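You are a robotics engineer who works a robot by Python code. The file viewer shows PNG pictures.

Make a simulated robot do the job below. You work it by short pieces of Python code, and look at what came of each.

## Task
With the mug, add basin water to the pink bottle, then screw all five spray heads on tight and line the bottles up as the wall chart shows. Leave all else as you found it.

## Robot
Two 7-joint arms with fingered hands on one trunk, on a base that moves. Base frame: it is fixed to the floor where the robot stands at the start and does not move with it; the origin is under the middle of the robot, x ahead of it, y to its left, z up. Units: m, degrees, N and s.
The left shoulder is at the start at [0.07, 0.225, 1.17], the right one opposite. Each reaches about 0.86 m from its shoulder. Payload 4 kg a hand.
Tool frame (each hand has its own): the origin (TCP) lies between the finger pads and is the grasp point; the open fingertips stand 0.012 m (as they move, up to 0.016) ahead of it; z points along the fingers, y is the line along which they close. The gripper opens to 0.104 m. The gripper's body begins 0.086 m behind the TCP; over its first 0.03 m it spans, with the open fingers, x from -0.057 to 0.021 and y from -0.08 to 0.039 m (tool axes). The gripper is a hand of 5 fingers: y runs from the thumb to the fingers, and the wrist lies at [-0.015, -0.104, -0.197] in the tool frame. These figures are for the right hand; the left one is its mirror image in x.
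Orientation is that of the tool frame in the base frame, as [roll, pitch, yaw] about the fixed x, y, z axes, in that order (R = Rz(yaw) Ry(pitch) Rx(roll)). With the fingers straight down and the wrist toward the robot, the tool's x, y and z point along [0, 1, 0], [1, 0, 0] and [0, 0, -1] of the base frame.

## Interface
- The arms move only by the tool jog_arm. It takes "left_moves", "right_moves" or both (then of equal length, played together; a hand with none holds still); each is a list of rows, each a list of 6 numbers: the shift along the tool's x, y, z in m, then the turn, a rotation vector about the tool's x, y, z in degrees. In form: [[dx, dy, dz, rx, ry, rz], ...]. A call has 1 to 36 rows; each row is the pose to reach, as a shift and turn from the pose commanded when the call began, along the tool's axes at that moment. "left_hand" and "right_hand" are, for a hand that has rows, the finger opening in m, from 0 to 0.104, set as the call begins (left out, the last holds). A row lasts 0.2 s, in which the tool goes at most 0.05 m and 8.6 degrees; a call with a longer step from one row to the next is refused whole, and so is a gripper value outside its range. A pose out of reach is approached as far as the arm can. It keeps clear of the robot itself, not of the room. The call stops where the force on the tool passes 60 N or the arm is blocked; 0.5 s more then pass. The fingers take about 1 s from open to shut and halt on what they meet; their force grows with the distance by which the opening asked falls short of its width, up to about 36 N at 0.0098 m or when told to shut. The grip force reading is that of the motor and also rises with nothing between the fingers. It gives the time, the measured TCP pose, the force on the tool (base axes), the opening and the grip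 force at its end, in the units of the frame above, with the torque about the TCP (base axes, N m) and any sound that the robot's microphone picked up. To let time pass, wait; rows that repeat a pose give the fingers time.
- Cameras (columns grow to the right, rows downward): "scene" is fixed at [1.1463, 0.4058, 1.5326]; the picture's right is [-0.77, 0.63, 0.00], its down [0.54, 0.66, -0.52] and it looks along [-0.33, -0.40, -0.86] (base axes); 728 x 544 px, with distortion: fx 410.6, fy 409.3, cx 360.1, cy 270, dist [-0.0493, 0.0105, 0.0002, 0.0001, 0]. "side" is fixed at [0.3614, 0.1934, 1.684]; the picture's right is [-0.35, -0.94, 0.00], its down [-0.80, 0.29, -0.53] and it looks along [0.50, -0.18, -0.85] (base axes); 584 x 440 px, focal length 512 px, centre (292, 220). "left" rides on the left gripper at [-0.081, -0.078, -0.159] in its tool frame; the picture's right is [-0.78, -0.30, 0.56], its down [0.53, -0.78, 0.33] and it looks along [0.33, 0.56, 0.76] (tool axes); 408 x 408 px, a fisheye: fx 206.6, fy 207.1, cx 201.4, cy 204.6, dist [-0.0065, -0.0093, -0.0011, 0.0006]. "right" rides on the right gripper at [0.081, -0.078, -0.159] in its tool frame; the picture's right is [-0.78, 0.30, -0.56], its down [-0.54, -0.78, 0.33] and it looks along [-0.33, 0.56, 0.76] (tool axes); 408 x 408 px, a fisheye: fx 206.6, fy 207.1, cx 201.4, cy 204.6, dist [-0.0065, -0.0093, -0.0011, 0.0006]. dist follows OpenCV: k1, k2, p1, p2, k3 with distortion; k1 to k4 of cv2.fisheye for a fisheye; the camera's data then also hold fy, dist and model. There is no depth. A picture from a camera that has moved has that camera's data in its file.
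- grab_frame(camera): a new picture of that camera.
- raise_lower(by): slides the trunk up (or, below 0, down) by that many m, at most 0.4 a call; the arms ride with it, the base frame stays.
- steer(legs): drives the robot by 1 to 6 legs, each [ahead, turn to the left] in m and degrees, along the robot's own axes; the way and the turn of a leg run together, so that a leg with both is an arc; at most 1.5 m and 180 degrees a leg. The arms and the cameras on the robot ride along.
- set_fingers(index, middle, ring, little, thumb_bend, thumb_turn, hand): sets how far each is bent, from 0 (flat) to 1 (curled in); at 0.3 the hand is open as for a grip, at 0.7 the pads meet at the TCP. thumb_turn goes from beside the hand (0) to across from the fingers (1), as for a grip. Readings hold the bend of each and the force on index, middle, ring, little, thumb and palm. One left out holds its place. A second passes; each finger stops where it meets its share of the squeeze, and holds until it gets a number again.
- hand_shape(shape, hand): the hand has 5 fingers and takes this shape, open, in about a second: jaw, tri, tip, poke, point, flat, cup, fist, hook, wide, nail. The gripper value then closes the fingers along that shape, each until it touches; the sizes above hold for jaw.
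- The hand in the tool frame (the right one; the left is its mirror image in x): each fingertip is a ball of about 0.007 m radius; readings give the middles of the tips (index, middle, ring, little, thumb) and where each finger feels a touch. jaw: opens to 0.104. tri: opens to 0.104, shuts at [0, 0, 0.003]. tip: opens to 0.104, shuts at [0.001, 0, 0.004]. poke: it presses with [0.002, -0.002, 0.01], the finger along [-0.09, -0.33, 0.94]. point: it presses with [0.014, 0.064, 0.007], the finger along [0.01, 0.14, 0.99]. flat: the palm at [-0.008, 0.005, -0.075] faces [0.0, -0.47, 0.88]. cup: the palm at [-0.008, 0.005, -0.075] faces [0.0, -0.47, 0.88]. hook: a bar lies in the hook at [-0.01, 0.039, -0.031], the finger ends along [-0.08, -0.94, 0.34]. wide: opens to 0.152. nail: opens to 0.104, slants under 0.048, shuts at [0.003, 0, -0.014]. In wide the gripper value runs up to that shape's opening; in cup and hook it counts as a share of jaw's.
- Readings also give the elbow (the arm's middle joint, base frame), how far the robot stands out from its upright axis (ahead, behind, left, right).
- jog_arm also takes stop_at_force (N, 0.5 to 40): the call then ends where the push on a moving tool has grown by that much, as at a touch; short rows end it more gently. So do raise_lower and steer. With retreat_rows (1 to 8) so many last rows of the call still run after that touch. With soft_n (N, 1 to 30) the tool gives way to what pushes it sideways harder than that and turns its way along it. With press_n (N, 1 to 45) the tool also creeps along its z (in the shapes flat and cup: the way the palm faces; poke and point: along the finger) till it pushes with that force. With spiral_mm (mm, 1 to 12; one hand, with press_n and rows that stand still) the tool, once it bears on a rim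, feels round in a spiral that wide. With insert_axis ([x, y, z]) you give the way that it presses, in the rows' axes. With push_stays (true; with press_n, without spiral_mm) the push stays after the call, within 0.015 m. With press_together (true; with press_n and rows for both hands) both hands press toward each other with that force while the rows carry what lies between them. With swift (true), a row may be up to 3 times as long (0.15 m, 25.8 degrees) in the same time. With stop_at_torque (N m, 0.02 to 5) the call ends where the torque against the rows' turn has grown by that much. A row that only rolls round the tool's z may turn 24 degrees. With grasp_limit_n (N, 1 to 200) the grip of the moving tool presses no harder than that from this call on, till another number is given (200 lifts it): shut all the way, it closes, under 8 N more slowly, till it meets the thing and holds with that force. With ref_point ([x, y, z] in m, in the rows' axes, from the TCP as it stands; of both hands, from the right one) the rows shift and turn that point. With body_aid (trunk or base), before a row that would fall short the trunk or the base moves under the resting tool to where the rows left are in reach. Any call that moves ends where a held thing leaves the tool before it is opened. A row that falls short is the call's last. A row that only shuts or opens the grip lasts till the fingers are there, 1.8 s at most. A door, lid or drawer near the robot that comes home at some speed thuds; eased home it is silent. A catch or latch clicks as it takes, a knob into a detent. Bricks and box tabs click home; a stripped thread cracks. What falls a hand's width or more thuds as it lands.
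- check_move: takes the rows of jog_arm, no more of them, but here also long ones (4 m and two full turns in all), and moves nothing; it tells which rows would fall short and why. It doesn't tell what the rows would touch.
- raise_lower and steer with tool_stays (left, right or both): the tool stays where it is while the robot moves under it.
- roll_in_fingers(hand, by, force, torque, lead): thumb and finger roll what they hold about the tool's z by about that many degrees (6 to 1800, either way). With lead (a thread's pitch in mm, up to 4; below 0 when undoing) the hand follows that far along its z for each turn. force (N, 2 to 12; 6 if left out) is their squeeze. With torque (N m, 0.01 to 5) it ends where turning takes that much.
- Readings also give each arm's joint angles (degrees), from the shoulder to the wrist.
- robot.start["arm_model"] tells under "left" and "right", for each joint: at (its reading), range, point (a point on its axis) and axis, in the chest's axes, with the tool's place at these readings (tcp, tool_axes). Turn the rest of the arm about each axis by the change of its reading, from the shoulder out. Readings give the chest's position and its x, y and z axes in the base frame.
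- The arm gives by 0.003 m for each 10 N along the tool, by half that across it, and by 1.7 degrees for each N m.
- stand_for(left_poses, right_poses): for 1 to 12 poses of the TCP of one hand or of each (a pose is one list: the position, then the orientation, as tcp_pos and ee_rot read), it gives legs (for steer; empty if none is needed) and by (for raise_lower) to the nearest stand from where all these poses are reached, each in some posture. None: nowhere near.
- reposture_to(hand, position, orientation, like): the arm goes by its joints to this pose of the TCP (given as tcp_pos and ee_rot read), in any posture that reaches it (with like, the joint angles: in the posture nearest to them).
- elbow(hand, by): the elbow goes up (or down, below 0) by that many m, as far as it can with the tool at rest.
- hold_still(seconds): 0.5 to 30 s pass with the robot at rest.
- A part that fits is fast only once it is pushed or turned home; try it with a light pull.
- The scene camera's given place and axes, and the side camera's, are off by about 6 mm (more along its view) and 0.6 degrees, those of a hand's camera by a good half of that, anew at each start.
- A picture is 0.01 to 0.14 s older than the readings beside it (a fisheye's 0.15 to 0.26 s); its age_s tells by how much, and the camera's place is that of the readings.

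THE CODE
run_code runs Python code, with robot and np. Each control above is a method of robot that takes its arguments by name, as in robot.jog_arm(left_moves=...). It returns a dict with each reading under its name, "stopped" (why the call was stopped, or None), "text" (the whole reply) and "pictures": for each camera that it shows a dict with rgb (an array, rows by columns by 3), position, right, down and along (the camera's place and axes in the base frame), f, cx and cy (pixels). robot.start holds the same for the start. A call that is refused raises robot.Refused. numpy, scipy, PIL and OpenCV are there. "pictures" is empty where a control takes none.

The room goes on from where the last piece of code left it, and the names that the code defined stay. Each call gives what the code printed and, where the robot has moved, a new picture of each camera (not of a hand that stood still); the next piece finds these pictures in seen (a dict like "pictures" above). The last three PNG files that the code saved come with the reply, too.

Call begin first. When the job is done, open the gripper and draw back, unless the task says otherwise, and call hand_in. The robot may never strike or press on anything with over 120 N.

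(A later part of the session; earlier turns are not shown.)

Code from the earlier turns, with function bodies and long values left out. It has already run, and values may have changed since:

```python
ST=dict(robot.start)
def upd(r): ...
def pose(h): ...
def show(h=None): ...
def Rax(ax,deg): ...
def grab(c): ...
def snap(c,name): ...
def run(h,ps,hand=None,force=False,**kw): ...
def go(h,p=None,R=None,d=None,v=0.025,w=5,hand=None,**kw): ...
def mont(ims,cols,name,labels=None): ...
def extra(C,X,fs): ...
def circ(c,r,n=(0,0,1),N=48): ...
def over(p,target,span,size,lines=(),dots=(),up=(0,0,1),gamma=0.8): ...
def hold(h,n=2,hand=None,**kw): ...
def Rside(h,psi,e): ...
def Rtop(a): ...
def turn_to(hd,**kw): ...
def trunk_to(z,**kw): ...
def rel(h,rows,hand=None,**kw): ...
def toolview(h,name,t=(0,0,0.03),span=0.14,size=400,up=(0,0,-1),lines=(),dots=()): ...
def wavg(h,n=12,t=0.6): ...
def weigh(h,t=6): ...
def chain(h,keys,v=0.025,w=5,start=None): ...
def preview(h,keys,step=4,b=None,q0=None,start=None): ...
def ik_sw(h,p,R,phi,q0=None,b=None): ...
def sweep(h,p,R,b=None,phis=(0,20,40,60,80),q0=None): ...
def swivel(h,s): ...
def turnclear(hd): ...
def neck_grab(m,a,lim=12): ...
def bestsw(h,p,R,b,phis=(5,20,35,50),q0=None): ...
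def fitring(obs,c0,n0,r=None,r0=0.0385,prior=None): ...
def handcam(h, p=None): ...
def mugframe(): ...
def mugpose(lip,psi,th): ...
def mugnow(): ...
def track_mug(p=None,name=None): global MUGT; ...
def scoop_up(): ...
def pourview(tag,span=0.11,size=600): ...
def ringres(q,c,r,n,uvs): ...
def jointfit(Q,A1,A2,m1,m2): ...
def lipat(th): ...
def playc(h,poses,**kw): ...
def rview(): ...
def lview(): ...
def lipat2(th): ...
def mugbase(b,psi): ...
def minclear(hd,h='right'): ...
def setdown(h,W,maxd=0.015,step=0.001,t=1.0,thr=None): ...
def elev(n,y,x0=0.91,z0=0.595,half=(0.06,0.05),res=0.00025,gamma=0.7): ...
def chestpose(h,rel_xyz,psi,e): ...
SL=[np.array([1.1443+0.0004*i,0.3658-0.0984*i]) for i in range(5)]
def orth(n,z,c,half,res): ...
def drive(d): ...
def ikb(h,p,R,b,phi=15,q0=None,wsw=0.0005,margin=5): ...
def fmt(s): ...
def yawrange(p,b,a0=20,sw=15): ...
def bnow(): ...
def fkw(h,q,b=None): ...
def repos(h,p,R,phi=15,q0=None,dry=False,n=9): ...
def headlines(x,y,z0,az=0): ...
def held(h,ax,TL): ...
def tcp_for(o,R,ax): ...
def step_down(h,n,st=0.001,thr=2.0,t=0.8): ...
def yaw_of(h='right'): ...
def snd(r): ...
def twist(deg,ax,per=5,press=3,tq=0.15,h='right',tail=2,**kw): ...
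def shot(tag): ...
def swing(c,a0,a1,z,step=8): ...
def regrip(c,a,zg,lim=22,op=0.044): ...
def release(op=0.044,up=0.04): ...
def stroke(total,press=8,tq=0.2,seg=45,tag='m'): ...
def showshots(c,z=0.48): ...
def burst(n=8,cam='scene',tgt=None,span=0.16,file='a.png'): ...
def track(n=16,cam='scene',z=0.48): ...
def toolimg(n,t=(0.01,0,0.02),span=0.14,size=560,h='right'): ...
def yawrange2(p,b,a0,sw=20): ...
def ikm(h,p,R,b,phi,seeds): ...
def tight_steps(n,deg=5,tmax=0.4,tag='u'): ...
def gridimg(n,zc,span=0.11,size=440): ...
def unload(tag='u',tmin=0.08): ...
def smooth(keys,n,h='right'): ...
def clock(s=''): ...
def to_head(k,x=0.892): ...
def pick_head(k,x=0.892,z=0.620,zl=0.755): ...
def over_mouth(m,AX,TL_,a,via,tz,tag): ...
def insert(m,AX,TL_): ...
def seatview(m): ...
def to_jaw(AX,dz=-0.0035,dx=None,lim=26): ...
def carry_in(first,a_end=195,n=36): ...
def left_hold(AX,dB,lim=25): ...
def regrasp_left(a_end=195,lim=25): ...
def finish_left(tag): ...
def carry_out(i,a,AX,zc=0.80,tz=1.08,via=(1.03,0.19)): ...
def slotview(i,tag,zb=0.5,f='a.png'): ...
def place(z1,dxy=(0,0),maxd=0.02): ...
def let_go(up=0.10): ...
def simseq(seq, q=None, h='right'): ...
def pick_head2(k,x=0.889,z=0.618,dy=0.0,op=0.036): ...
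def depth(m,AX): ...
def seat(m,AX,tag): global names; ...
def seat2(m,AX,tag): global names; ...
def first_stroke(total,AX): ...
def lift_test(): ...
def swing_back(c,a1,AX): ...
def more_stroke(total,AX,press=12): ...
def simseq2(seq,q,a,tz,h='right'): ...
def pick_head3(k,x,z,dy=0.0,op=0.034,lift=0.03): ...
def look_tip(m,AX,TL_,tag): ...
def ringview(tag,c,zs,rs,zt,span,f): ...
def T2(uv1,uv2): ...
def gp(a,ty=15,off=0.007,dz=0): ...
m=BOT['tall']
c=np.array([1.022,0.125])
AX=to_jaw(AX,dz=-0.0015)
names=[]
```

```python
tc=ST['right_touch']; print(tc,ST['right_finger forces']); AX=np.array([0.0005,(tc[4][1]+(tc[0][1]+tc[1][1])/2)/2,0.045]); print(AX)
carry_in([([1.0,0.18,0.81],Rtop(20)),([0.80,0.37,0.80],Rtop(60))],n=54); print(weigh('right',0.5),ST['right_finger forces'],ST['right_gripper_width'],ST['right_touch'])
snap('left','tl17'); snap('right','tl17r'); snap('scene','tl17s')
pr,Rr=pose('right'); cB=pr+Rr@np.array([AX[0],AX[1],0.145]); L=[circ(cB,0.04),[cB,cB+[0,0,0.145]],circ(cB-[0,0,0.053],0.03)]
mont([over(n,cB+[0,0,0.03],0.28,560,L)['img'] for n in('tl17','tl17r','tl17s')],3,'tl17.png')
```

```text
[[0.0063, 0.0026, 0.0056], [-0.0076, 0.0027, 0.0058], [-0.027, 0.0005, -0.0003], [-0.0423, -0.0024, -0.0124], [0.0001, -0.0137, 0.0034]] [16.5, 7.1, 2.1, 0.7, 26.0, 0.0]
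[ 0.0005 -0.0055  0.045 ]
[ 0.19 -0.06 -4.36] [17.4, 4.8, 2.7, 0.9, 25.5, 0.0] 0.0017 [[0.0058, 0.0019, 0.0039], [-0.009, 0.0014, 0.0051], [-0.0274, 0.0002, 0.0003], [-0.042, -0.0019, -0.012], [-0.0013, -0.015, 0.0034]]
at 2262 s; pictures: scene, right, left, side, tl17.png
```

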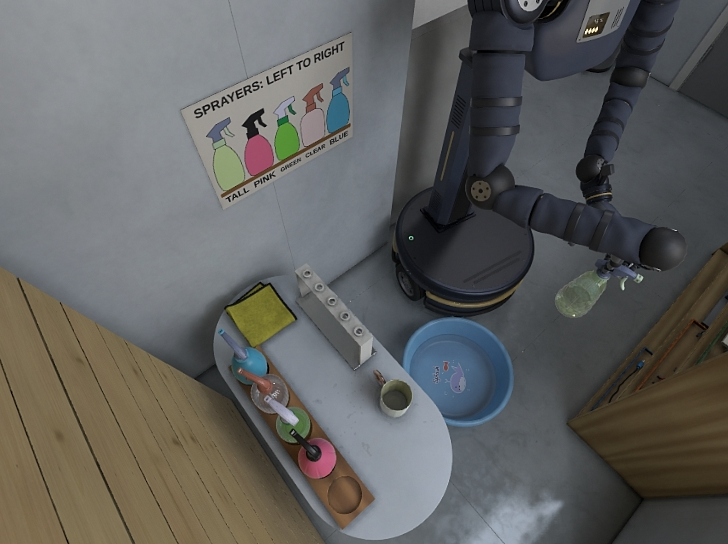

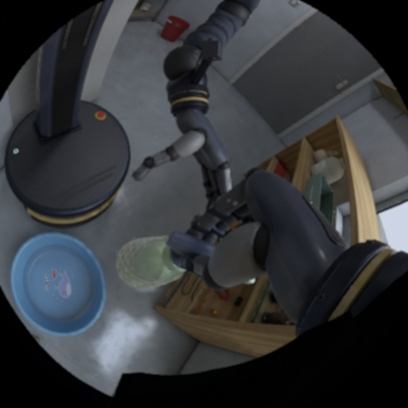

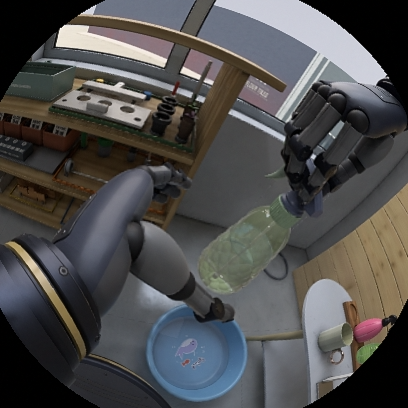

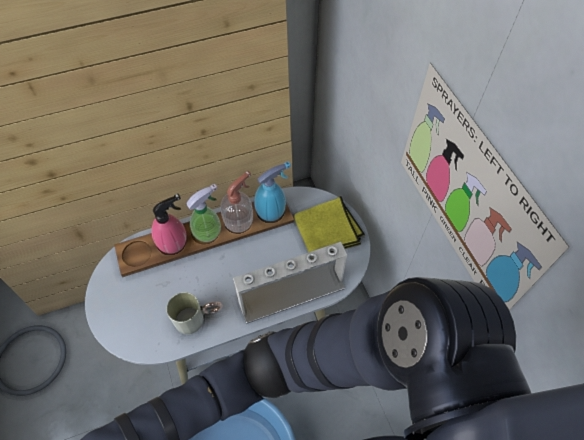

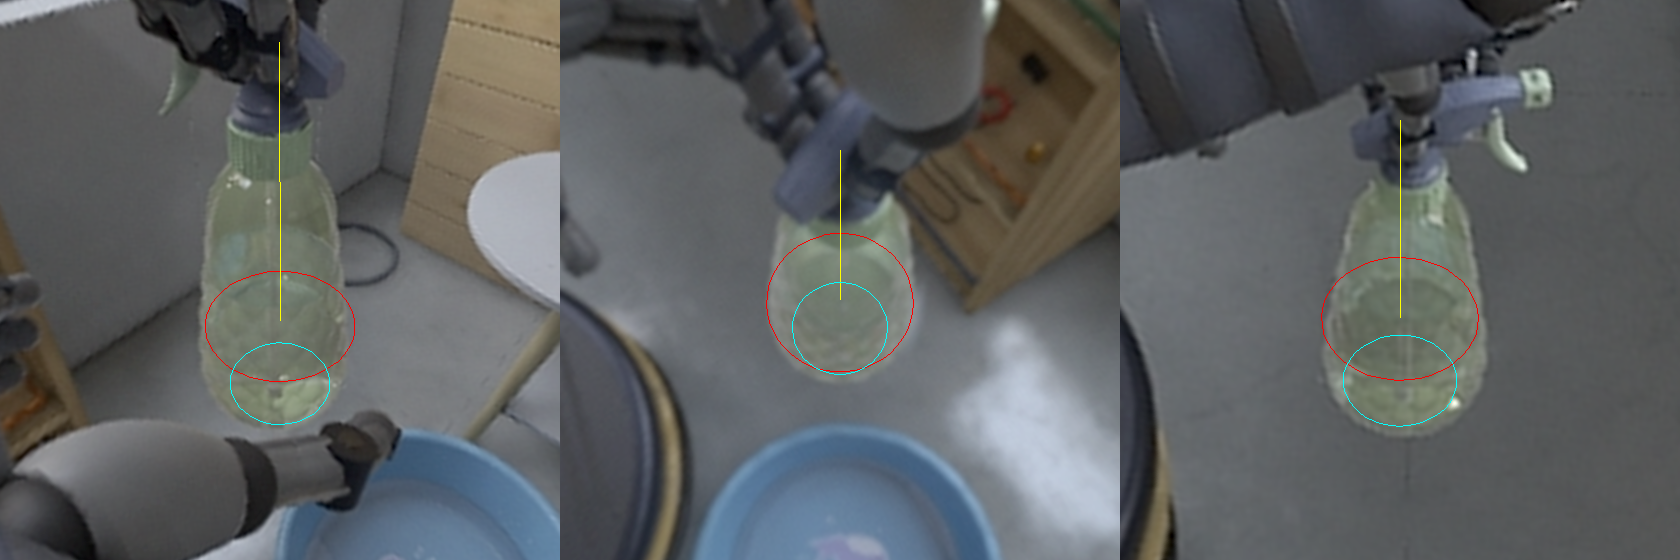

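```python
AX=np.array([-0.001,-0.0055,0.045])
left_hold(AX,0.14); TL=[]
snap('left','tl18')
r=twist(105,AX,per=3,press=None,tq=0.3,tail=0); snap('left','tl19'); snap('scene','tl19s'); print(ST['left_gripper_width'],ST['left_finger forces'])
mont([gridimg('tl18',0.69,0.22),gridimg('tl19',0.69,0.22),gridimg('tl19s',0.69,0.22)],3,'tl19.png')
```

```text
left 0.0676 [8.5, 9.5, 4.6, 0.0, 23.7, 0.1] [[-0.0069, 0.0383, -0.0149], [0.0118, 0.0403, 0.0031], [0.0265, 0.0394, 0.0017], None, [-0.0003, -0.0346, 0.0026]] [0.09, -0.93, 0.25] [0.01, 0.66, -5.02]
STOPPED stopped in row 9 (right hand): the torque grew by the amount asked; the commanded pose is now the measured one
yaw 171.0 axis [0.4255 0.4035 0.7339] F [-0.4, 0.1, -6.0] M [0.03, -0.03, 0.27] w 0.001 [15.4, 3.4, 3.8, 4.2, 26.6, 0.0] q [20, 16, -20, 95, 56, -93, -63] {}
0.0672 [7.8, 10.2, 4.5, 0.0, 22.6, 0.0]
at 2276 s; pictures: scene, right, left, side, tl19.png
```

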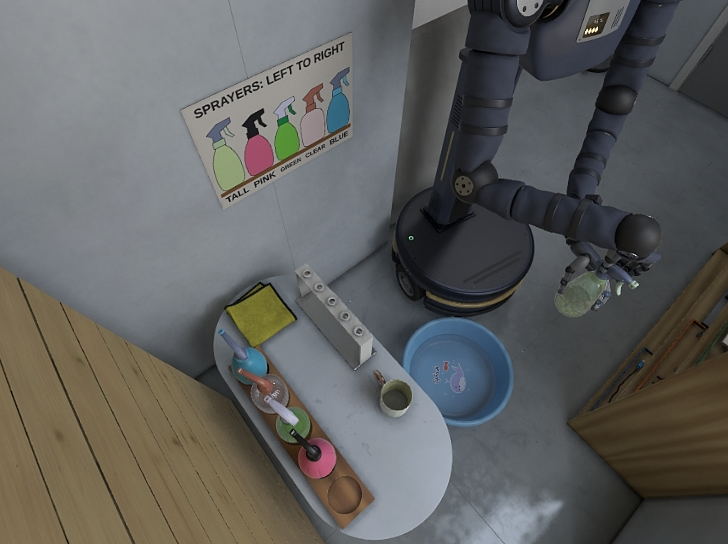

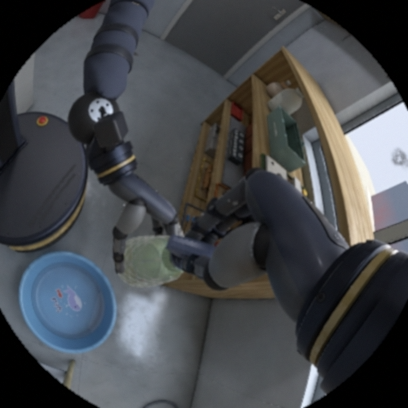

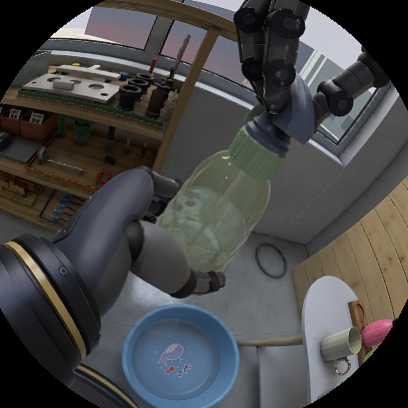

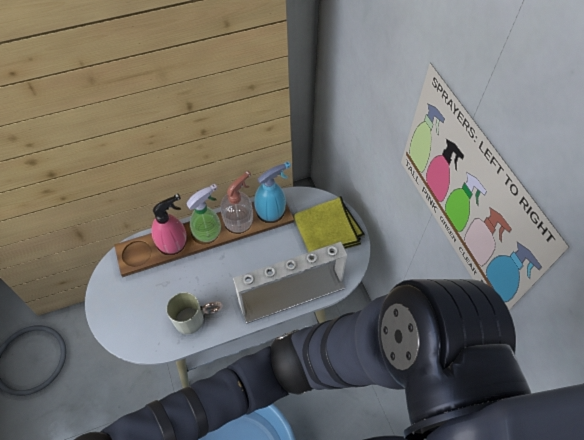

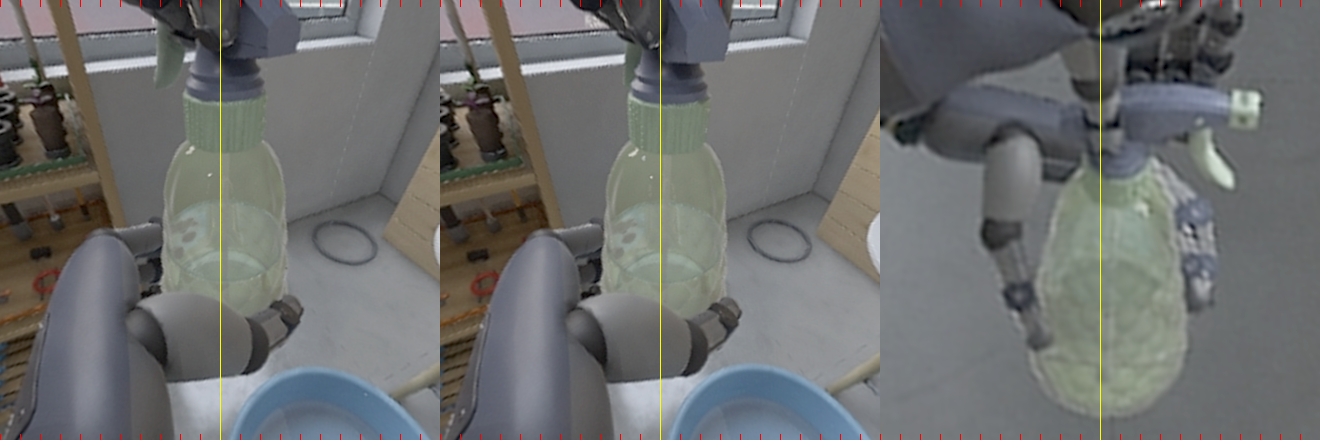

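```python
hold('right',2,0.0,grasp_limit_n=36); hold('left',2,0.0,grasp_limit_n=36)
tight_steps(20,deg=3,tmax=0.95,tag='tu')
idx=np.unique(np.linspace(0,len(TL)-1,8).round().astype(int))
mont([gridimg(TL[i][3],0.742) for i in idx],4,'tl20.png',labels=['%.0f %.2f'%(TL[i][0],(TL[i][1]-TL[i][2])/2) for i in idx])
```

```text
yaw 168.2 Mz R 0.46 L -0.43 FR [0.0, 0.3, -5.1] wR 0.0002 [19.3, 5.4, 5.0, 6.5, 35.4] wL 0.0596 [14.1, 13.9, 6.5, 0.2, 34.2] {}
yaw 165.5 Mz R 0.53 L -0.47 FR [-0.1, 0.5, -5.7] wR 0.0001 [18.8, 5.3, 5.3, 7.0, 35.7] wL 0.0596 [14.1, 14.1, 6.5, 0.2, 34.2] {}
yaw 162.7 Mz R 0.51 L -0.54 FR [0.0, 0.8, -5.7] wR 0.0001 [18.6, 5.4, 5.6, 7.4, 35.9] wL 0.059 [14.2, 15.4, 6.4, 0.7, 36.0] {}
yaw 159.6 Mz R 0.53 L -0.54 FR [-0.8, 0.5, -6.0] wR 0.0001 [17.7, 5.3, 6.6, 5.9, 34.7] wL 0.059 [13.5, 15.2, 6.8, 1.4, 36.2] {}
yaw 156.7 Mz R 0.60 L -0.59 FR [-0.4, 0.4, -5.7] wR 0.0001 [17.2, 5.2, 6.7, 6.8, 35.3] wL 0.059 [13.5, 15.2, 7.2, 0.8, 36.0] {}
yaw 153.6 Mz R 0.79 L -0.81 FR [0.2, 0.5, -7.3] wR 0.0001 [15.7, 4.9, 7.2, 10.4, 38.4] wL 0.0591 [13.2, 15.9, 7.4, 1.0, 35.7] {}
yaw 150.9 Mz R 0.94 L -0.95 FR [-0.6, -0.6, -6.3] wR 0.0001 [14.2, 4.9, 8.1, 12.4, 39.8] wL 0.0593 [13.9, 16.3, 7.1, 0.8, 35.3] {}
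yaw 148.3 Mz R 1.10 L -1.13 FR [0.2, 1.4, -6.8] wR 0.0001 [13.1, 3.9, 7.9, 16.1, 41.0] wL 0.0593 [13.1, 16.4, 7.2, 1.1, 35.2] {}
at 2289 s; pictures: scene, right, left, side, tl20.png
```

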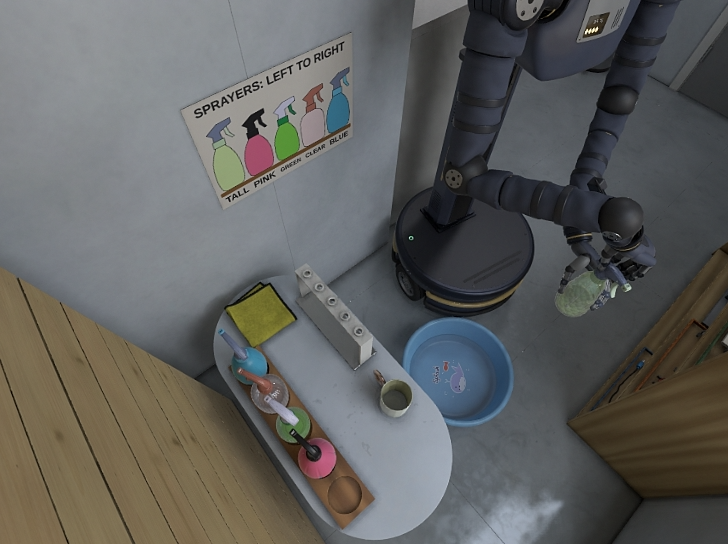

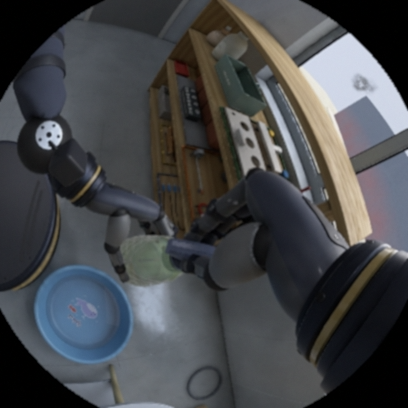

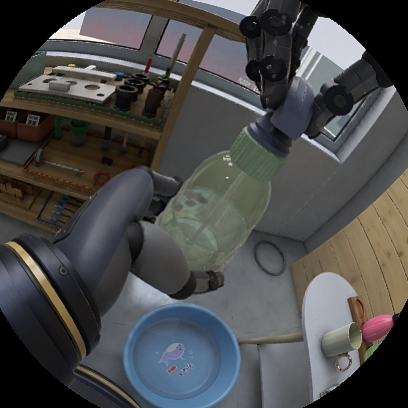

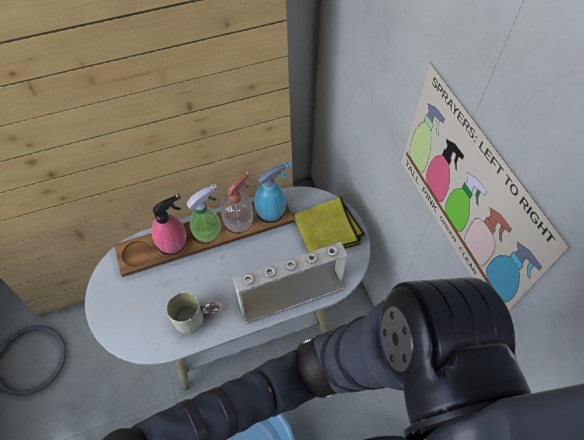

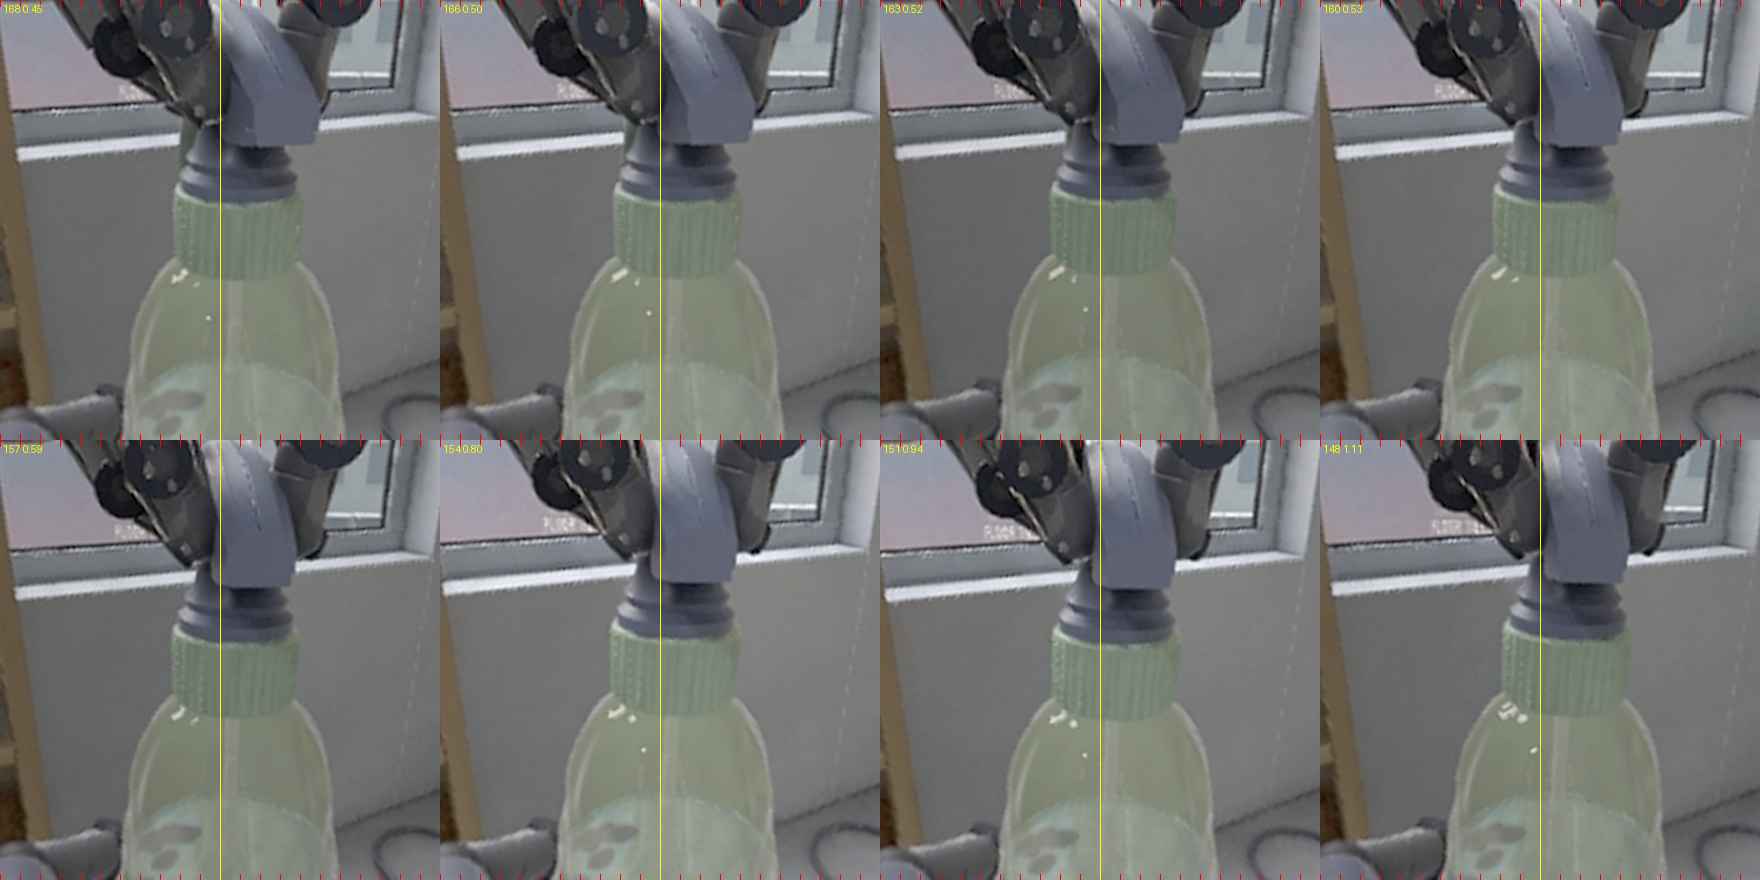

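```python
finish_left('tu')
tc=ST['right_touch']; print(tc,ST['right_finger forces'])
b=list(bnow()); base_t=np.array([AX[0],AX[1],0.198])
def slot0(a,th,zb=0.42,d=(0,0)):
    R=Rtop(a)@Rax('x',-th); return np.array([SL[0][0]+d[0],SL[0][1]+d[1],zb])-R@base_t,R
for tz in (0.90,0.85,0.81):
  for a,th in ((22,3),(28,3),(22,4),(28,4),(22,5),(15,5)):
    bb=list(b); bb[-1]=tz; p,R=slot0(a,th)
    print(tz,a,th,np.round(p,3),fmt(ikb('right',p,R,bb,15,q0=[60,50,10,20,10,-60,10])))
```

```text
yaw 162.9 axis [0.4244 0.4043 0.7334] F [-2.0, 2.0, -4.9] M [-0.12, 0.04, 0.52] w 0.0001 [19.4, 5.4, 4.2, 6.5, 33.5, 0.1] q [18, 16, -19, 98, 54, -90, -56] {}
yaw 164.8 Mz R 0.44 L -0.37 FR [-2.1, 2.6, -4.6] wR 0.0001 [19.8, 5.1, 3.5, 5.7, 31.9] wL 0.0593 [12.2, 14.3, 6.1, 0.2, 33.4] {}
yaw 169.3 Mz R 0.23 L -0.22 FR [-2.7, 1.1, -5.0] wR 0.0001 [20.6, 5.8, 3.1, 3.4, 30.4] wL 0.059 [12.6, 14.7, 6.3, 0.2, 34.2] {}
yaw 172.0 Mz R 0.04 L -0.02 FR [-1.8, 1.4, -5.6] wR 0.0001 [23.6, 5.6, 2.7, 1.7, 31.2] wL 0.0589 [12.5, 14.2, 6.2, 0.1, 34.5] {}
hangs [-0.1 -0.1 -4.4] [16.6, 4.8, 3.0, 2.2, 26.5, 0.0]
[[0.006, 0.0019, 0.0046], [-0.0088, 0.0011, 0.0057], [-0.0268, -0.0004, 0.0004], [-0.0424, -0.0033, -0.0114], [-0.0006, -0.0154, 0.004]] [17.6, 4.5, 3.3, 2.6, 28.4, 0.0]
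0.9 22 3 [1.139 0.365 0.618] err 0.0096 q [73, 53, -44, 7, 48, -43, 15] sw 14 el [0.76, 0.15, 0.85] wall 0.47
0.9 28 3 [1.14  0.364 0.618] err 0.0101 q [72, 54, -39, 7, 50, -42, 4] sw 14 el [0.76, 0.15, 0.85] wall 0.47
0.9 22 4 [1.136 0.364 0.618] err 0.0048 q [73, 53, -45, 7, 48, -43, 15] sw 14 el [0.76, 0.15, 0.85] wall 0.47
0.9 28 4 [1.136 0.363 0.618] err 0.0053 q [72, 53, -37, 7, 48, -42, 4] sw 14 el [0.76, 0.15, 0.85] wall 0.47
0.9 22 5 [1.133 0.362 0.618] err 0.0000 q [70, 50, -1, 8, 8, -44, 12] sw 14 el [0.76, 0.15, 0.85] wall 0.47
0.9 15 5 [1.133 0.364 0.618] err 0.0011 q [72, 50, -21, 7, 18, -45, 25] sw 14 el [0.75, 0.16, 0.85] wall 0.48
0.85 22 3 [1.139 0.365 0.618] err 0.0056 q [79, 52, -26, 7, 27, -49, 12] sw 14 el [0.76, 0.15, 0.83] wall 0.47
0.85 28 3 [1.14  0.364 0.618] err 0.0061 q [80, 54, -44, 7, 49, -47, 4] sw 14 el [0.76, 0.15, 0.83] wall 0.47
0.85 22 4 [1.136 0.364 0.618] err 0.0007 q [79, 52, -24, 7, 25, -49, 12] sw 14 el [0.76, 0.15, 0.83] wall 0.47
0.85 28 4 [1.136 0.363 0.618] err 0.0013 q [79, 53, -24, 7, 31, -48, 2] sw 14 el [0.76, 0.15, 0.83] wall 0.47
0.85 22 5 [1.133 0.362 0.618] err 0.0000 q [67, 51, 3, 22, 7, -56, 12] sw 14 el [0.76, 0.14, 0.79] wall 0.46
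0.85 15 5 [1.133 0.364 0.618] err 0.0000 q [69, 50, 1, 20, 1, -56, 22] sw 14 el [0.76, 0.15, 0.79] wall 0.47
0.81 22 3 [1.139 0.365 0.618] err 0.0046 q [85, 53, -34, 7, 31, -52, 12] sw 14 el [0.76, 0.15, 0.81] wall 0.47
0.81 28 3 [1.14  0.364 0.618] err 0.0051 q [85, 54, -40, 7, 42, -52, 3] sw 14 el [0.76, 0.15, 0.81] wall 0.47
0.81 22 4 [1.136 0.364 0.618] err 0.0000 q [81, 52, -8, 11, 9, -55, 10] sw 14 el [0.76, 0.15, 0.8] wall 0.47
0.81 28 4 [1.136 0.363 0.618] err 0.0002 q [84, 54, -25, 7, 29, -52, 2] sw 14 el [0.76, 0.15, 0.81] wall 0.47
0.81 22 5 [1.133 0.362 0.618] err 0.0000 q [71, 52, 0, 24, 7, -60, 12] sw 14 el [0.76, 0.14, 0.76] wall 0.46
0.81 15 5 [1.133 0.364 0.618] err 0.0000 q [73, 51, -2, 22, 1, -61, 21] sw 14 el [0.76, 0.15, 0.77] wall 0.47
at 2303 s; pictures: scene, right, left, side
```

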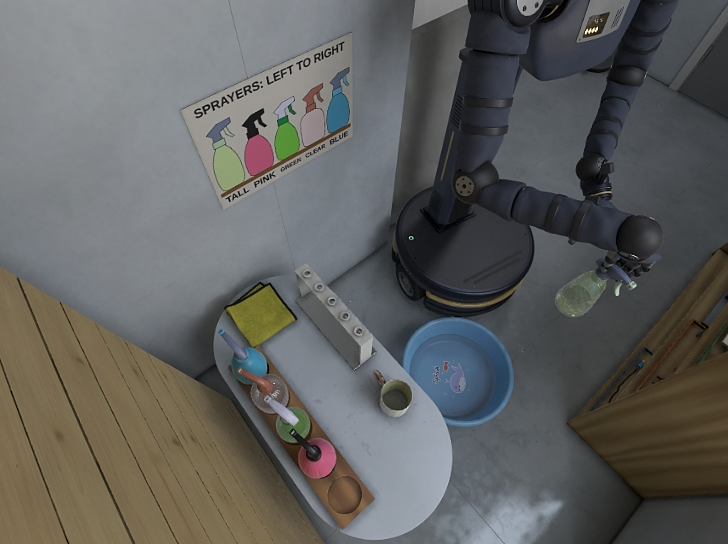

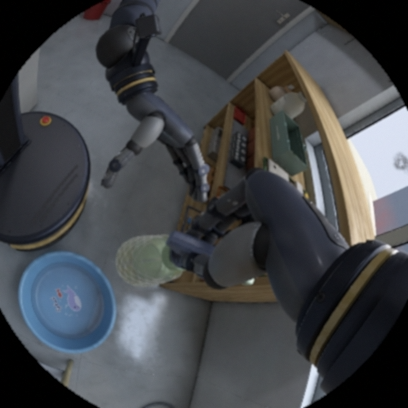

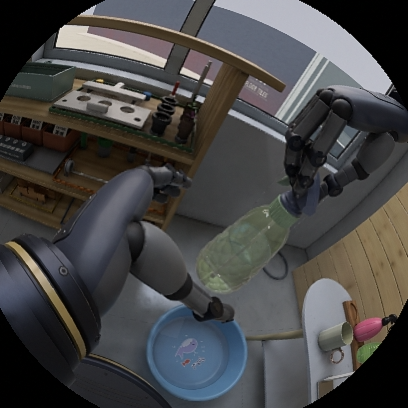

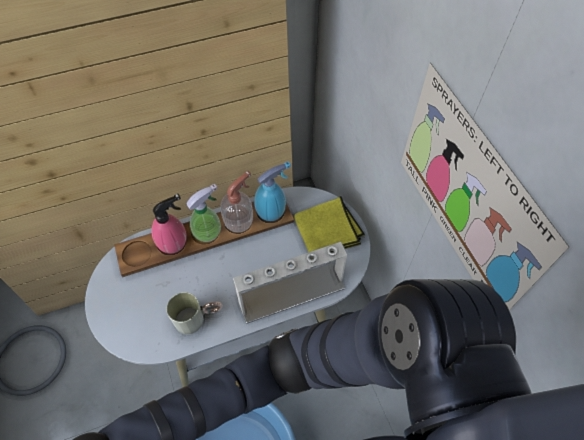

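```python
AX=np.array([-0.001,-0.006,0.045])
run('right',smooth([([0.58,0.44,0.785],Rtop(100)),([0.80,0.39,0.80],Rtop(55)),([1.03,0.35,0.80],Rtop(22))],44)); show('right')
trunk_to(1.01,tool_stays='right'); show('right')
trunk_to(0.86); show('right')
p,R=pose('right')
run('right',smooth([([1.07,0.358,0.645],Rtop(22)@Rax('x',-6.5))],12)); show('right')
def tallview(tag,f,slot=True):
    snap('right',tag); snap('scene',tag+'s'); snap('side',tag+'d'); p,R=pose('right'); z=R[:,2]
    o=p+R@np.array([AX[0],AX[1],0]); cB=o+z*0.168; c=SL[0]
    L=[circ([c[0],c[1],0.425],0.041),circ(cB,0.042,z),[o,o+z*0.198],[o,o-[0,0,0.198]]]
    mont([over(n,o+z*0.11,0.27,560,L)['img'] for n in(tag,tag+'s',tag+'d')],3,f)
tallview('tl21','tl21.png')
```

```text
right pos [1.0293, 0.3489, 0.8013] rot [-180.0, -0.1, 112.2] F [-0.2, 0.3, -5.5] M [-0.01, -0.02, -0.03] w 0.0001 gf 27.0 
   q [31.0, 34.6, 29.9, 54.8, -0.8, -63.3, 17.3] elbow [0.6911, 0.1114, 0.9694] ff [17.6, 3.9, 1.6, 1.4, 24.5, 0.0]
t 2316.8 base [0.2389, -0.033, 79.8] chest [0.2384, -0.0351, 1.1891] out [0.558, 0.27, 0.393, 0.767] stopped None
right pos [1.029, 0.35, 0.8015] rot [-180.0, -0.4, 112.1] F [-0.1, 0.7, -4.7] M [-0.02, -0.03, -0.02] w 0.0001 gf 26.7 
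   q [43.6, 40.8, 26.3, 67.2, -0.8, -87.4, 13.0] elbow [0.7238, 0.1326, 0.8467] ff [18.0, 3.7, 1.8, 1.3, 24.7, 0.0]
t 2320.1 base [0.2389, -0.033, 79.8] chest [0.2381, -0.0354, 1.0106] out [0.558, 0.27, 0.395, 0.767] stopped None
right pos [1.0303, 0.349, 0.6523] rot [-180.0, -0.4, 112.1] F [0.2, -0.4, -4.3] M [-0.04, -0.07, -0.03] w 0.0001 gf 26.9 
   q [43.8, 40.8, 26.2, 67.0, -0.8, -87.4, 13.0] elbow [0.7243, 0.134, 0.6973] ff [18.0, 3.7, 1.8, 1.3, 24.6, 0.1]
t 2322.5 base [0.2389, -0.033, 79.8] chest [0.2381, -0.0341, 0.8587] out [0.558, 0.27, 0.395, 0.767] stopped None
right pos [1.0686, 0.3577, 0.6426] rot [173.7, -0.2, 111.8] F [-0.1, 0.4, -4.1] M [0.0, 0.02, 0.02] w 0.0001 gf 27.3 
   q [44.4, 41.9, 25.6, 60.4, -1.7, -75.6, 13.2] elbow [0.7276, 0.1313, 0.701] ff [17.3, 3.6, 2.2, 1.2, 24.4, 0.1]
t 2325.2 base [0.2389, -0.033, 79.8] chest [0.2382, -0.0341, 0.8587] out [0.569, 0.27, 0.395, 0.8] stopped None
at 2325 s; pictures: scene, right, left, side, tl21.png
```

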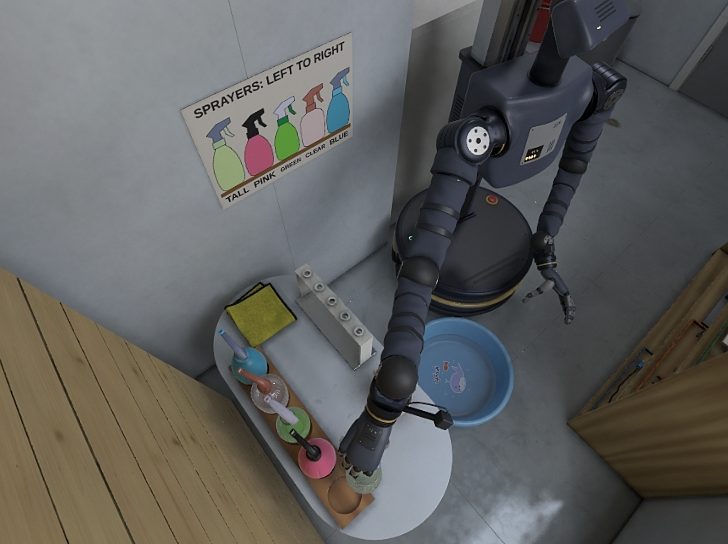

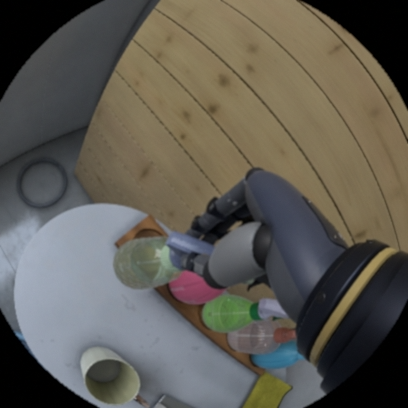

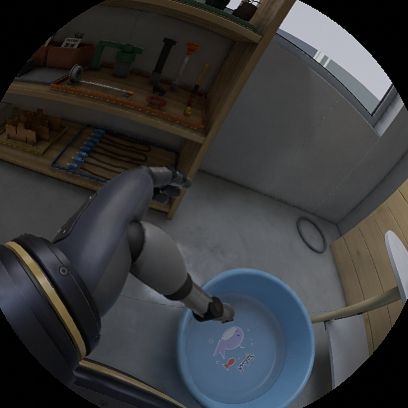

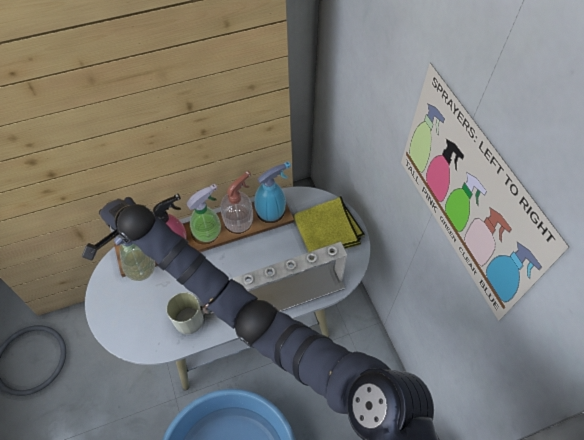

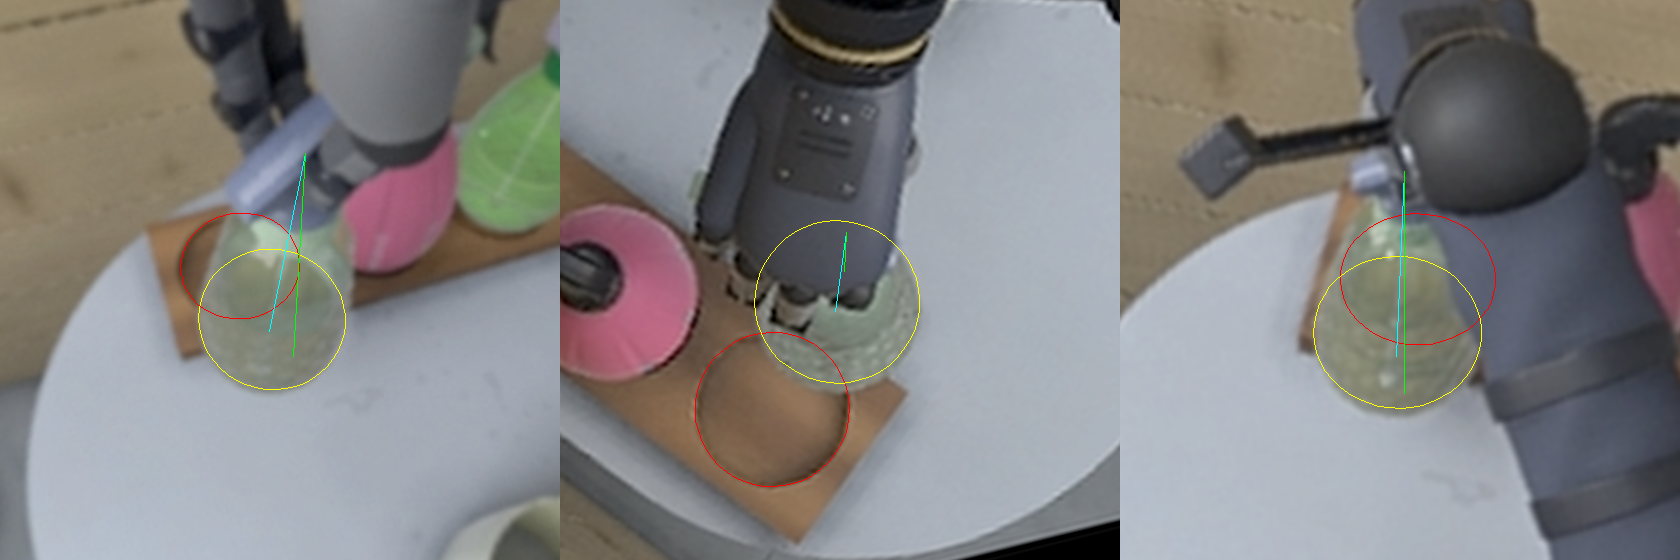

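```python
base_t=np.array([AX[0],AX[1],0.198])
p,R=slot0(22,5,zb=0.438,d=(-0.002,0.001))
print(p,fmt(ikb('right',p,R,bnow(),15,q0=ST['right_joint angles'])))
run('right',smooth([(p,R)],14)); show('right')
tallview('tl22','tl22.png')
```

```text
[1.1315 0.3635 0.6358] err 0.0000 q [66, 51, 3, 24, 7, -58, 12] sw 14 el [0.76, 0.14, 0.79] wall 0.46
right pos [1.1312, 0.3643, 0.635] rot [174.8, 0.2, 112.3] F [-0.5, -0.3, -4.7] M [0.0, -0.03, -0.02] w 0.0005 gf 27.2 
   q [68.0, 48.4, 16.4, 23.0, -5.5, -56.7, 8.5] elbow [0.7542, 0.154, 0.7926] ff [16.8, 3.4, 2.3, 1.0, 23.7, 0.1]
t 2332.2 base [0.2389, -0.033, 79.8] chest [0.2383, -0.0341, 0.8586] out [0.587, 0.27, 0.395, 0.862] stopped None
at 2332 s; pictures: scene, right, side, tl22.png
```

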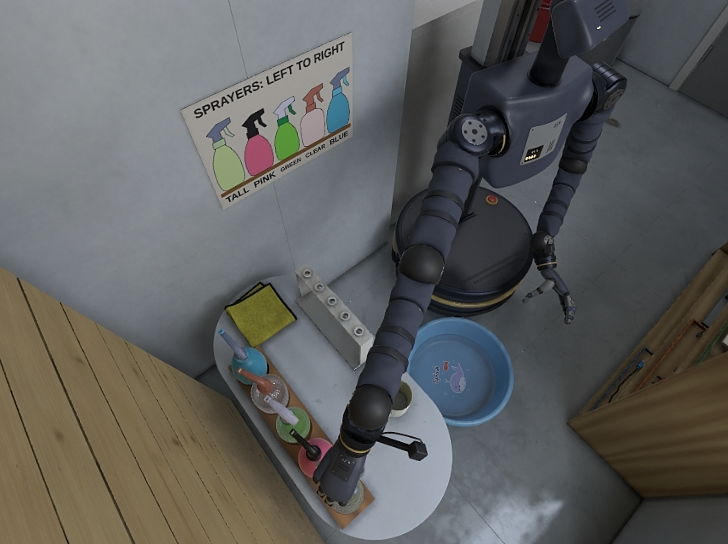

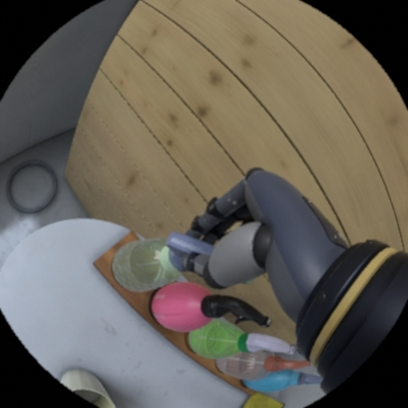

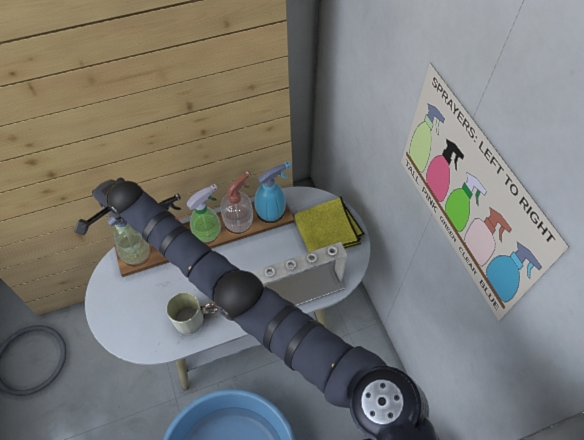

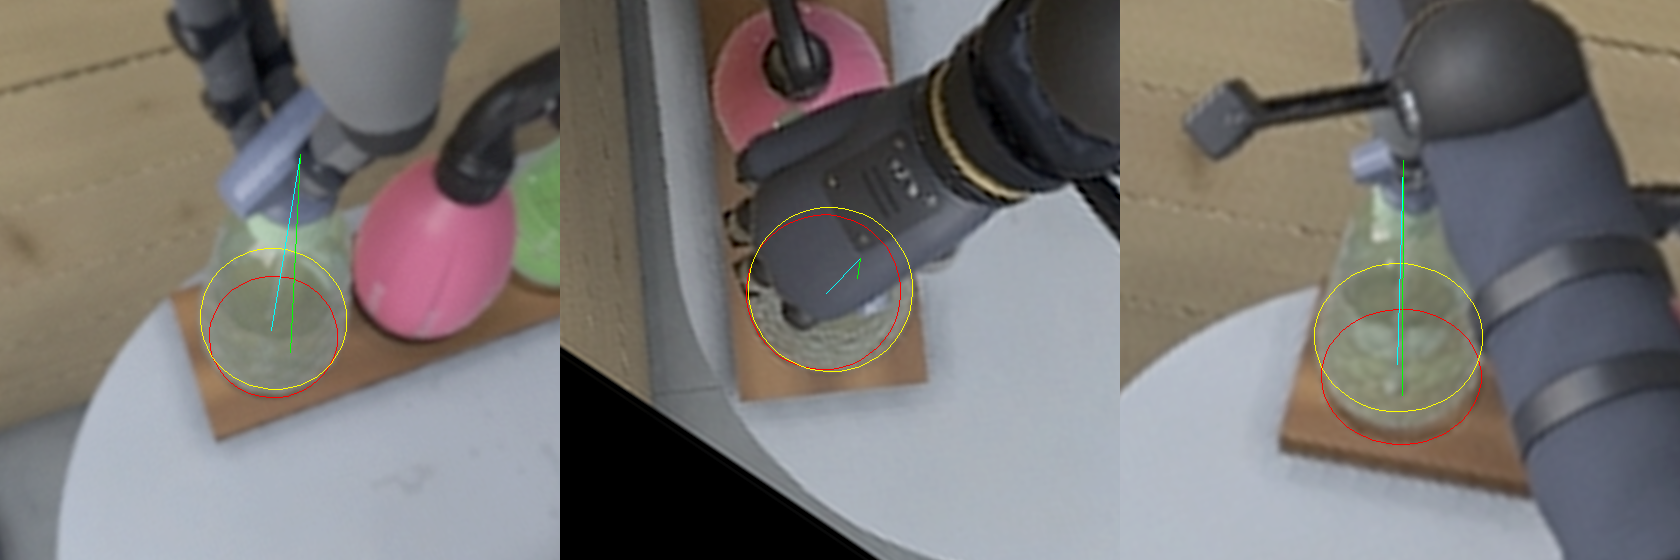

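```python
r=upd(robot.raise_lower(by=-0.008)); print(ST['right_tcp_pos'],weigh('right',0.5))
setdown('right',4.5,maxd=0.015,step=0.0015,thr=-1.5,t=0.5); show('right')
tallview('tl23','tl23.png')
```

```text
[1.133, 0.3641, 0.6284] [-0.01 -0.07 -5.12]
down after 7 [-0.03  0.54  1.71] [1.1329, 0.3654, 0.6199]
right pos [1.1329, 0.3654, 0.6199] rot [174.8, 0.3, 112.2] F [0.0, 0.4, 2.5] M [0.0, 0.06, 0.0] w 0.0007 gf 27.1 
   q [67.6, 48.2, 17.1, 21.7, -6.0, -55.2, 8.6] elbow [0.7533, 0.156, 0.7883] ff [18.1, 3.1, 2.6, 1.0, 25.3, 0.1]
t 2345.1 base [0.2389, -0.033, 79.8] chest [0.2375, -0.0355, 0.8528] out [0.587, 0.27, 0.394, 0.862] stopped None
at 2345 s; pictures: scene, right, left, side, tl23.png
```

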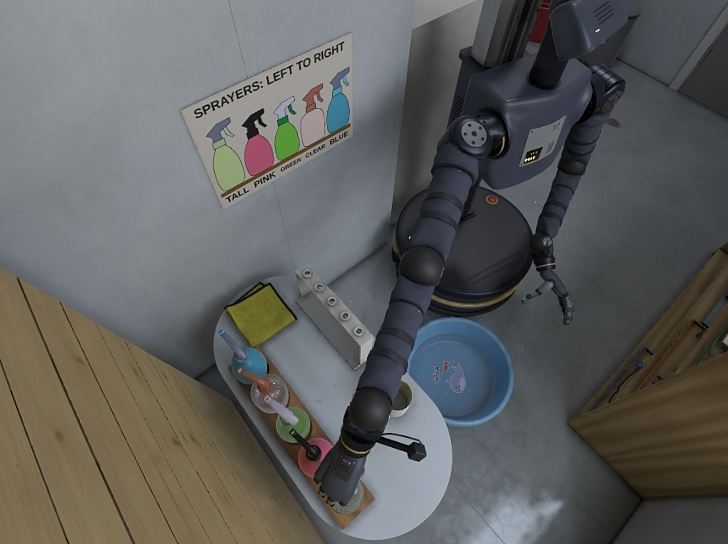

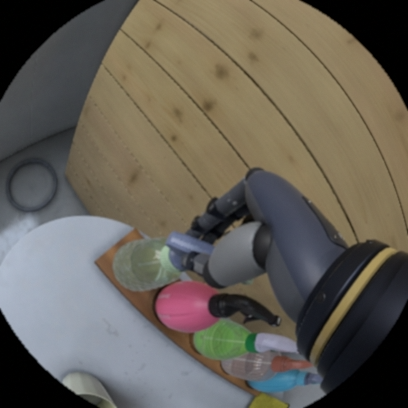

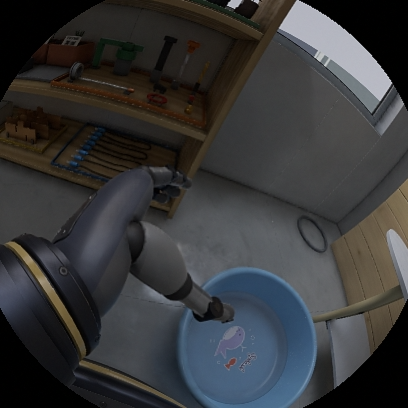

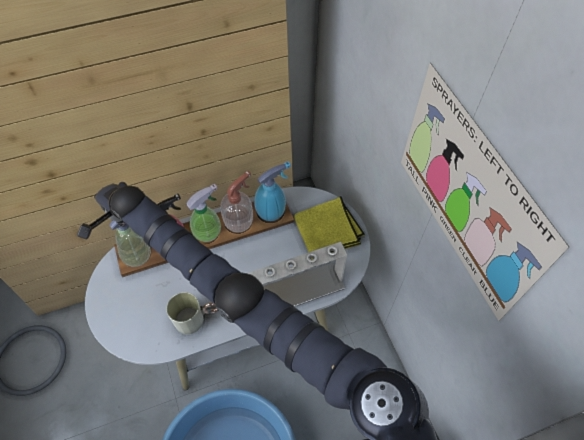

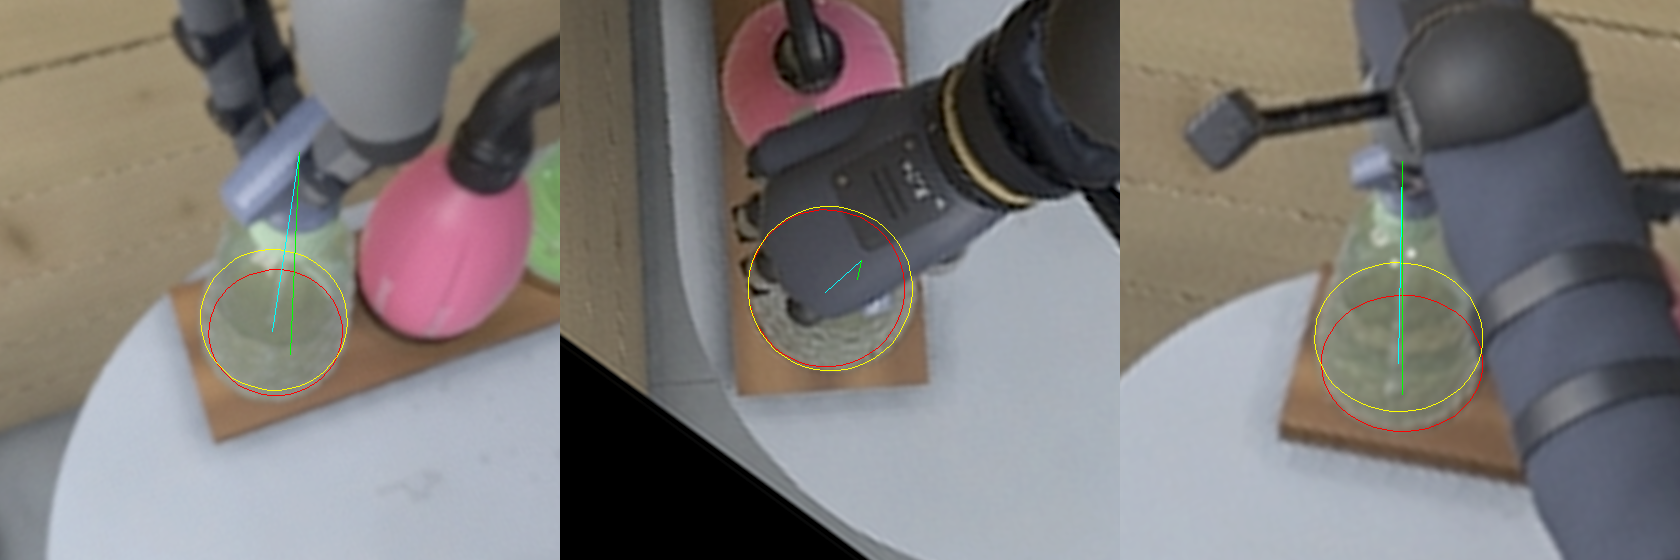

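```python
hold('right',2,0.0,grasp_limit_n=10)
go('right',d=[0.0042,0.0017,0.0],v=0.0015); print(weigh('right',0.5),ST['right_tcp_pos'],ST['right_joint angles'])
hold('right',2,0.0,grasp_limit_n=4)
for w in (0.012,0.018,0.024,0.030,0.036,0.043,0.055):
    hold('right',2,w); print(w,ST['right_gripper_width'],ST['right_finger forces'],ST['right_force'])
print(weigh('right',1.0),ST['right_finger forces'])
slotview(0,'tl24',zb=0.45,f='tl24.png')
```

```text
[0.15 0.34 2.45] [1.1358, 0.366, 0.6207] [72.4, 49.0, 15.2, 15.0, -7.7, -51.7, 8.6]
0.012 0.0087 [0.6, 0.1, 0.3, 0.2, 0.5, 0.0] [-0.1, 1.0, 0.5]
0.018 0.0189 [0.6, 0.2, 0.0, 0.0, 0.1, 0.1] [-0.4, 0.3, -0.1]
0.024 0.0259 [0.1, 0.0, 0.0, 0.0, 0.0, 0.0] [0.0, -0.4, -0.7]
0.03 0.0306 [0.0, 0.0, 0.0, 0.0, 0.0, 0.0] [0.3, -0.4, 0.0]
0.036 0.0359 [0.0, 0.1, 0.0, 0.0, 0.0, 0.1] [-0.1, 0.3, 0.0]
0.043 0.0426 [0.0, 0.0, 0.0, 0.0, 0.1, 0.0] [-0.6, -0.1, -0.5]
0.055 0.0537 [0.0, 0.0, 0.1, 0.1, 0.0, 0.0] [0.0, -0.8, -0.3]
[-0.08 -0.1  -0.12] [0.0, 0.1, 0.0, 0.0, 0.0, 0.0]
at 2361 s; pictures: scene, right, side, tl24.png
```

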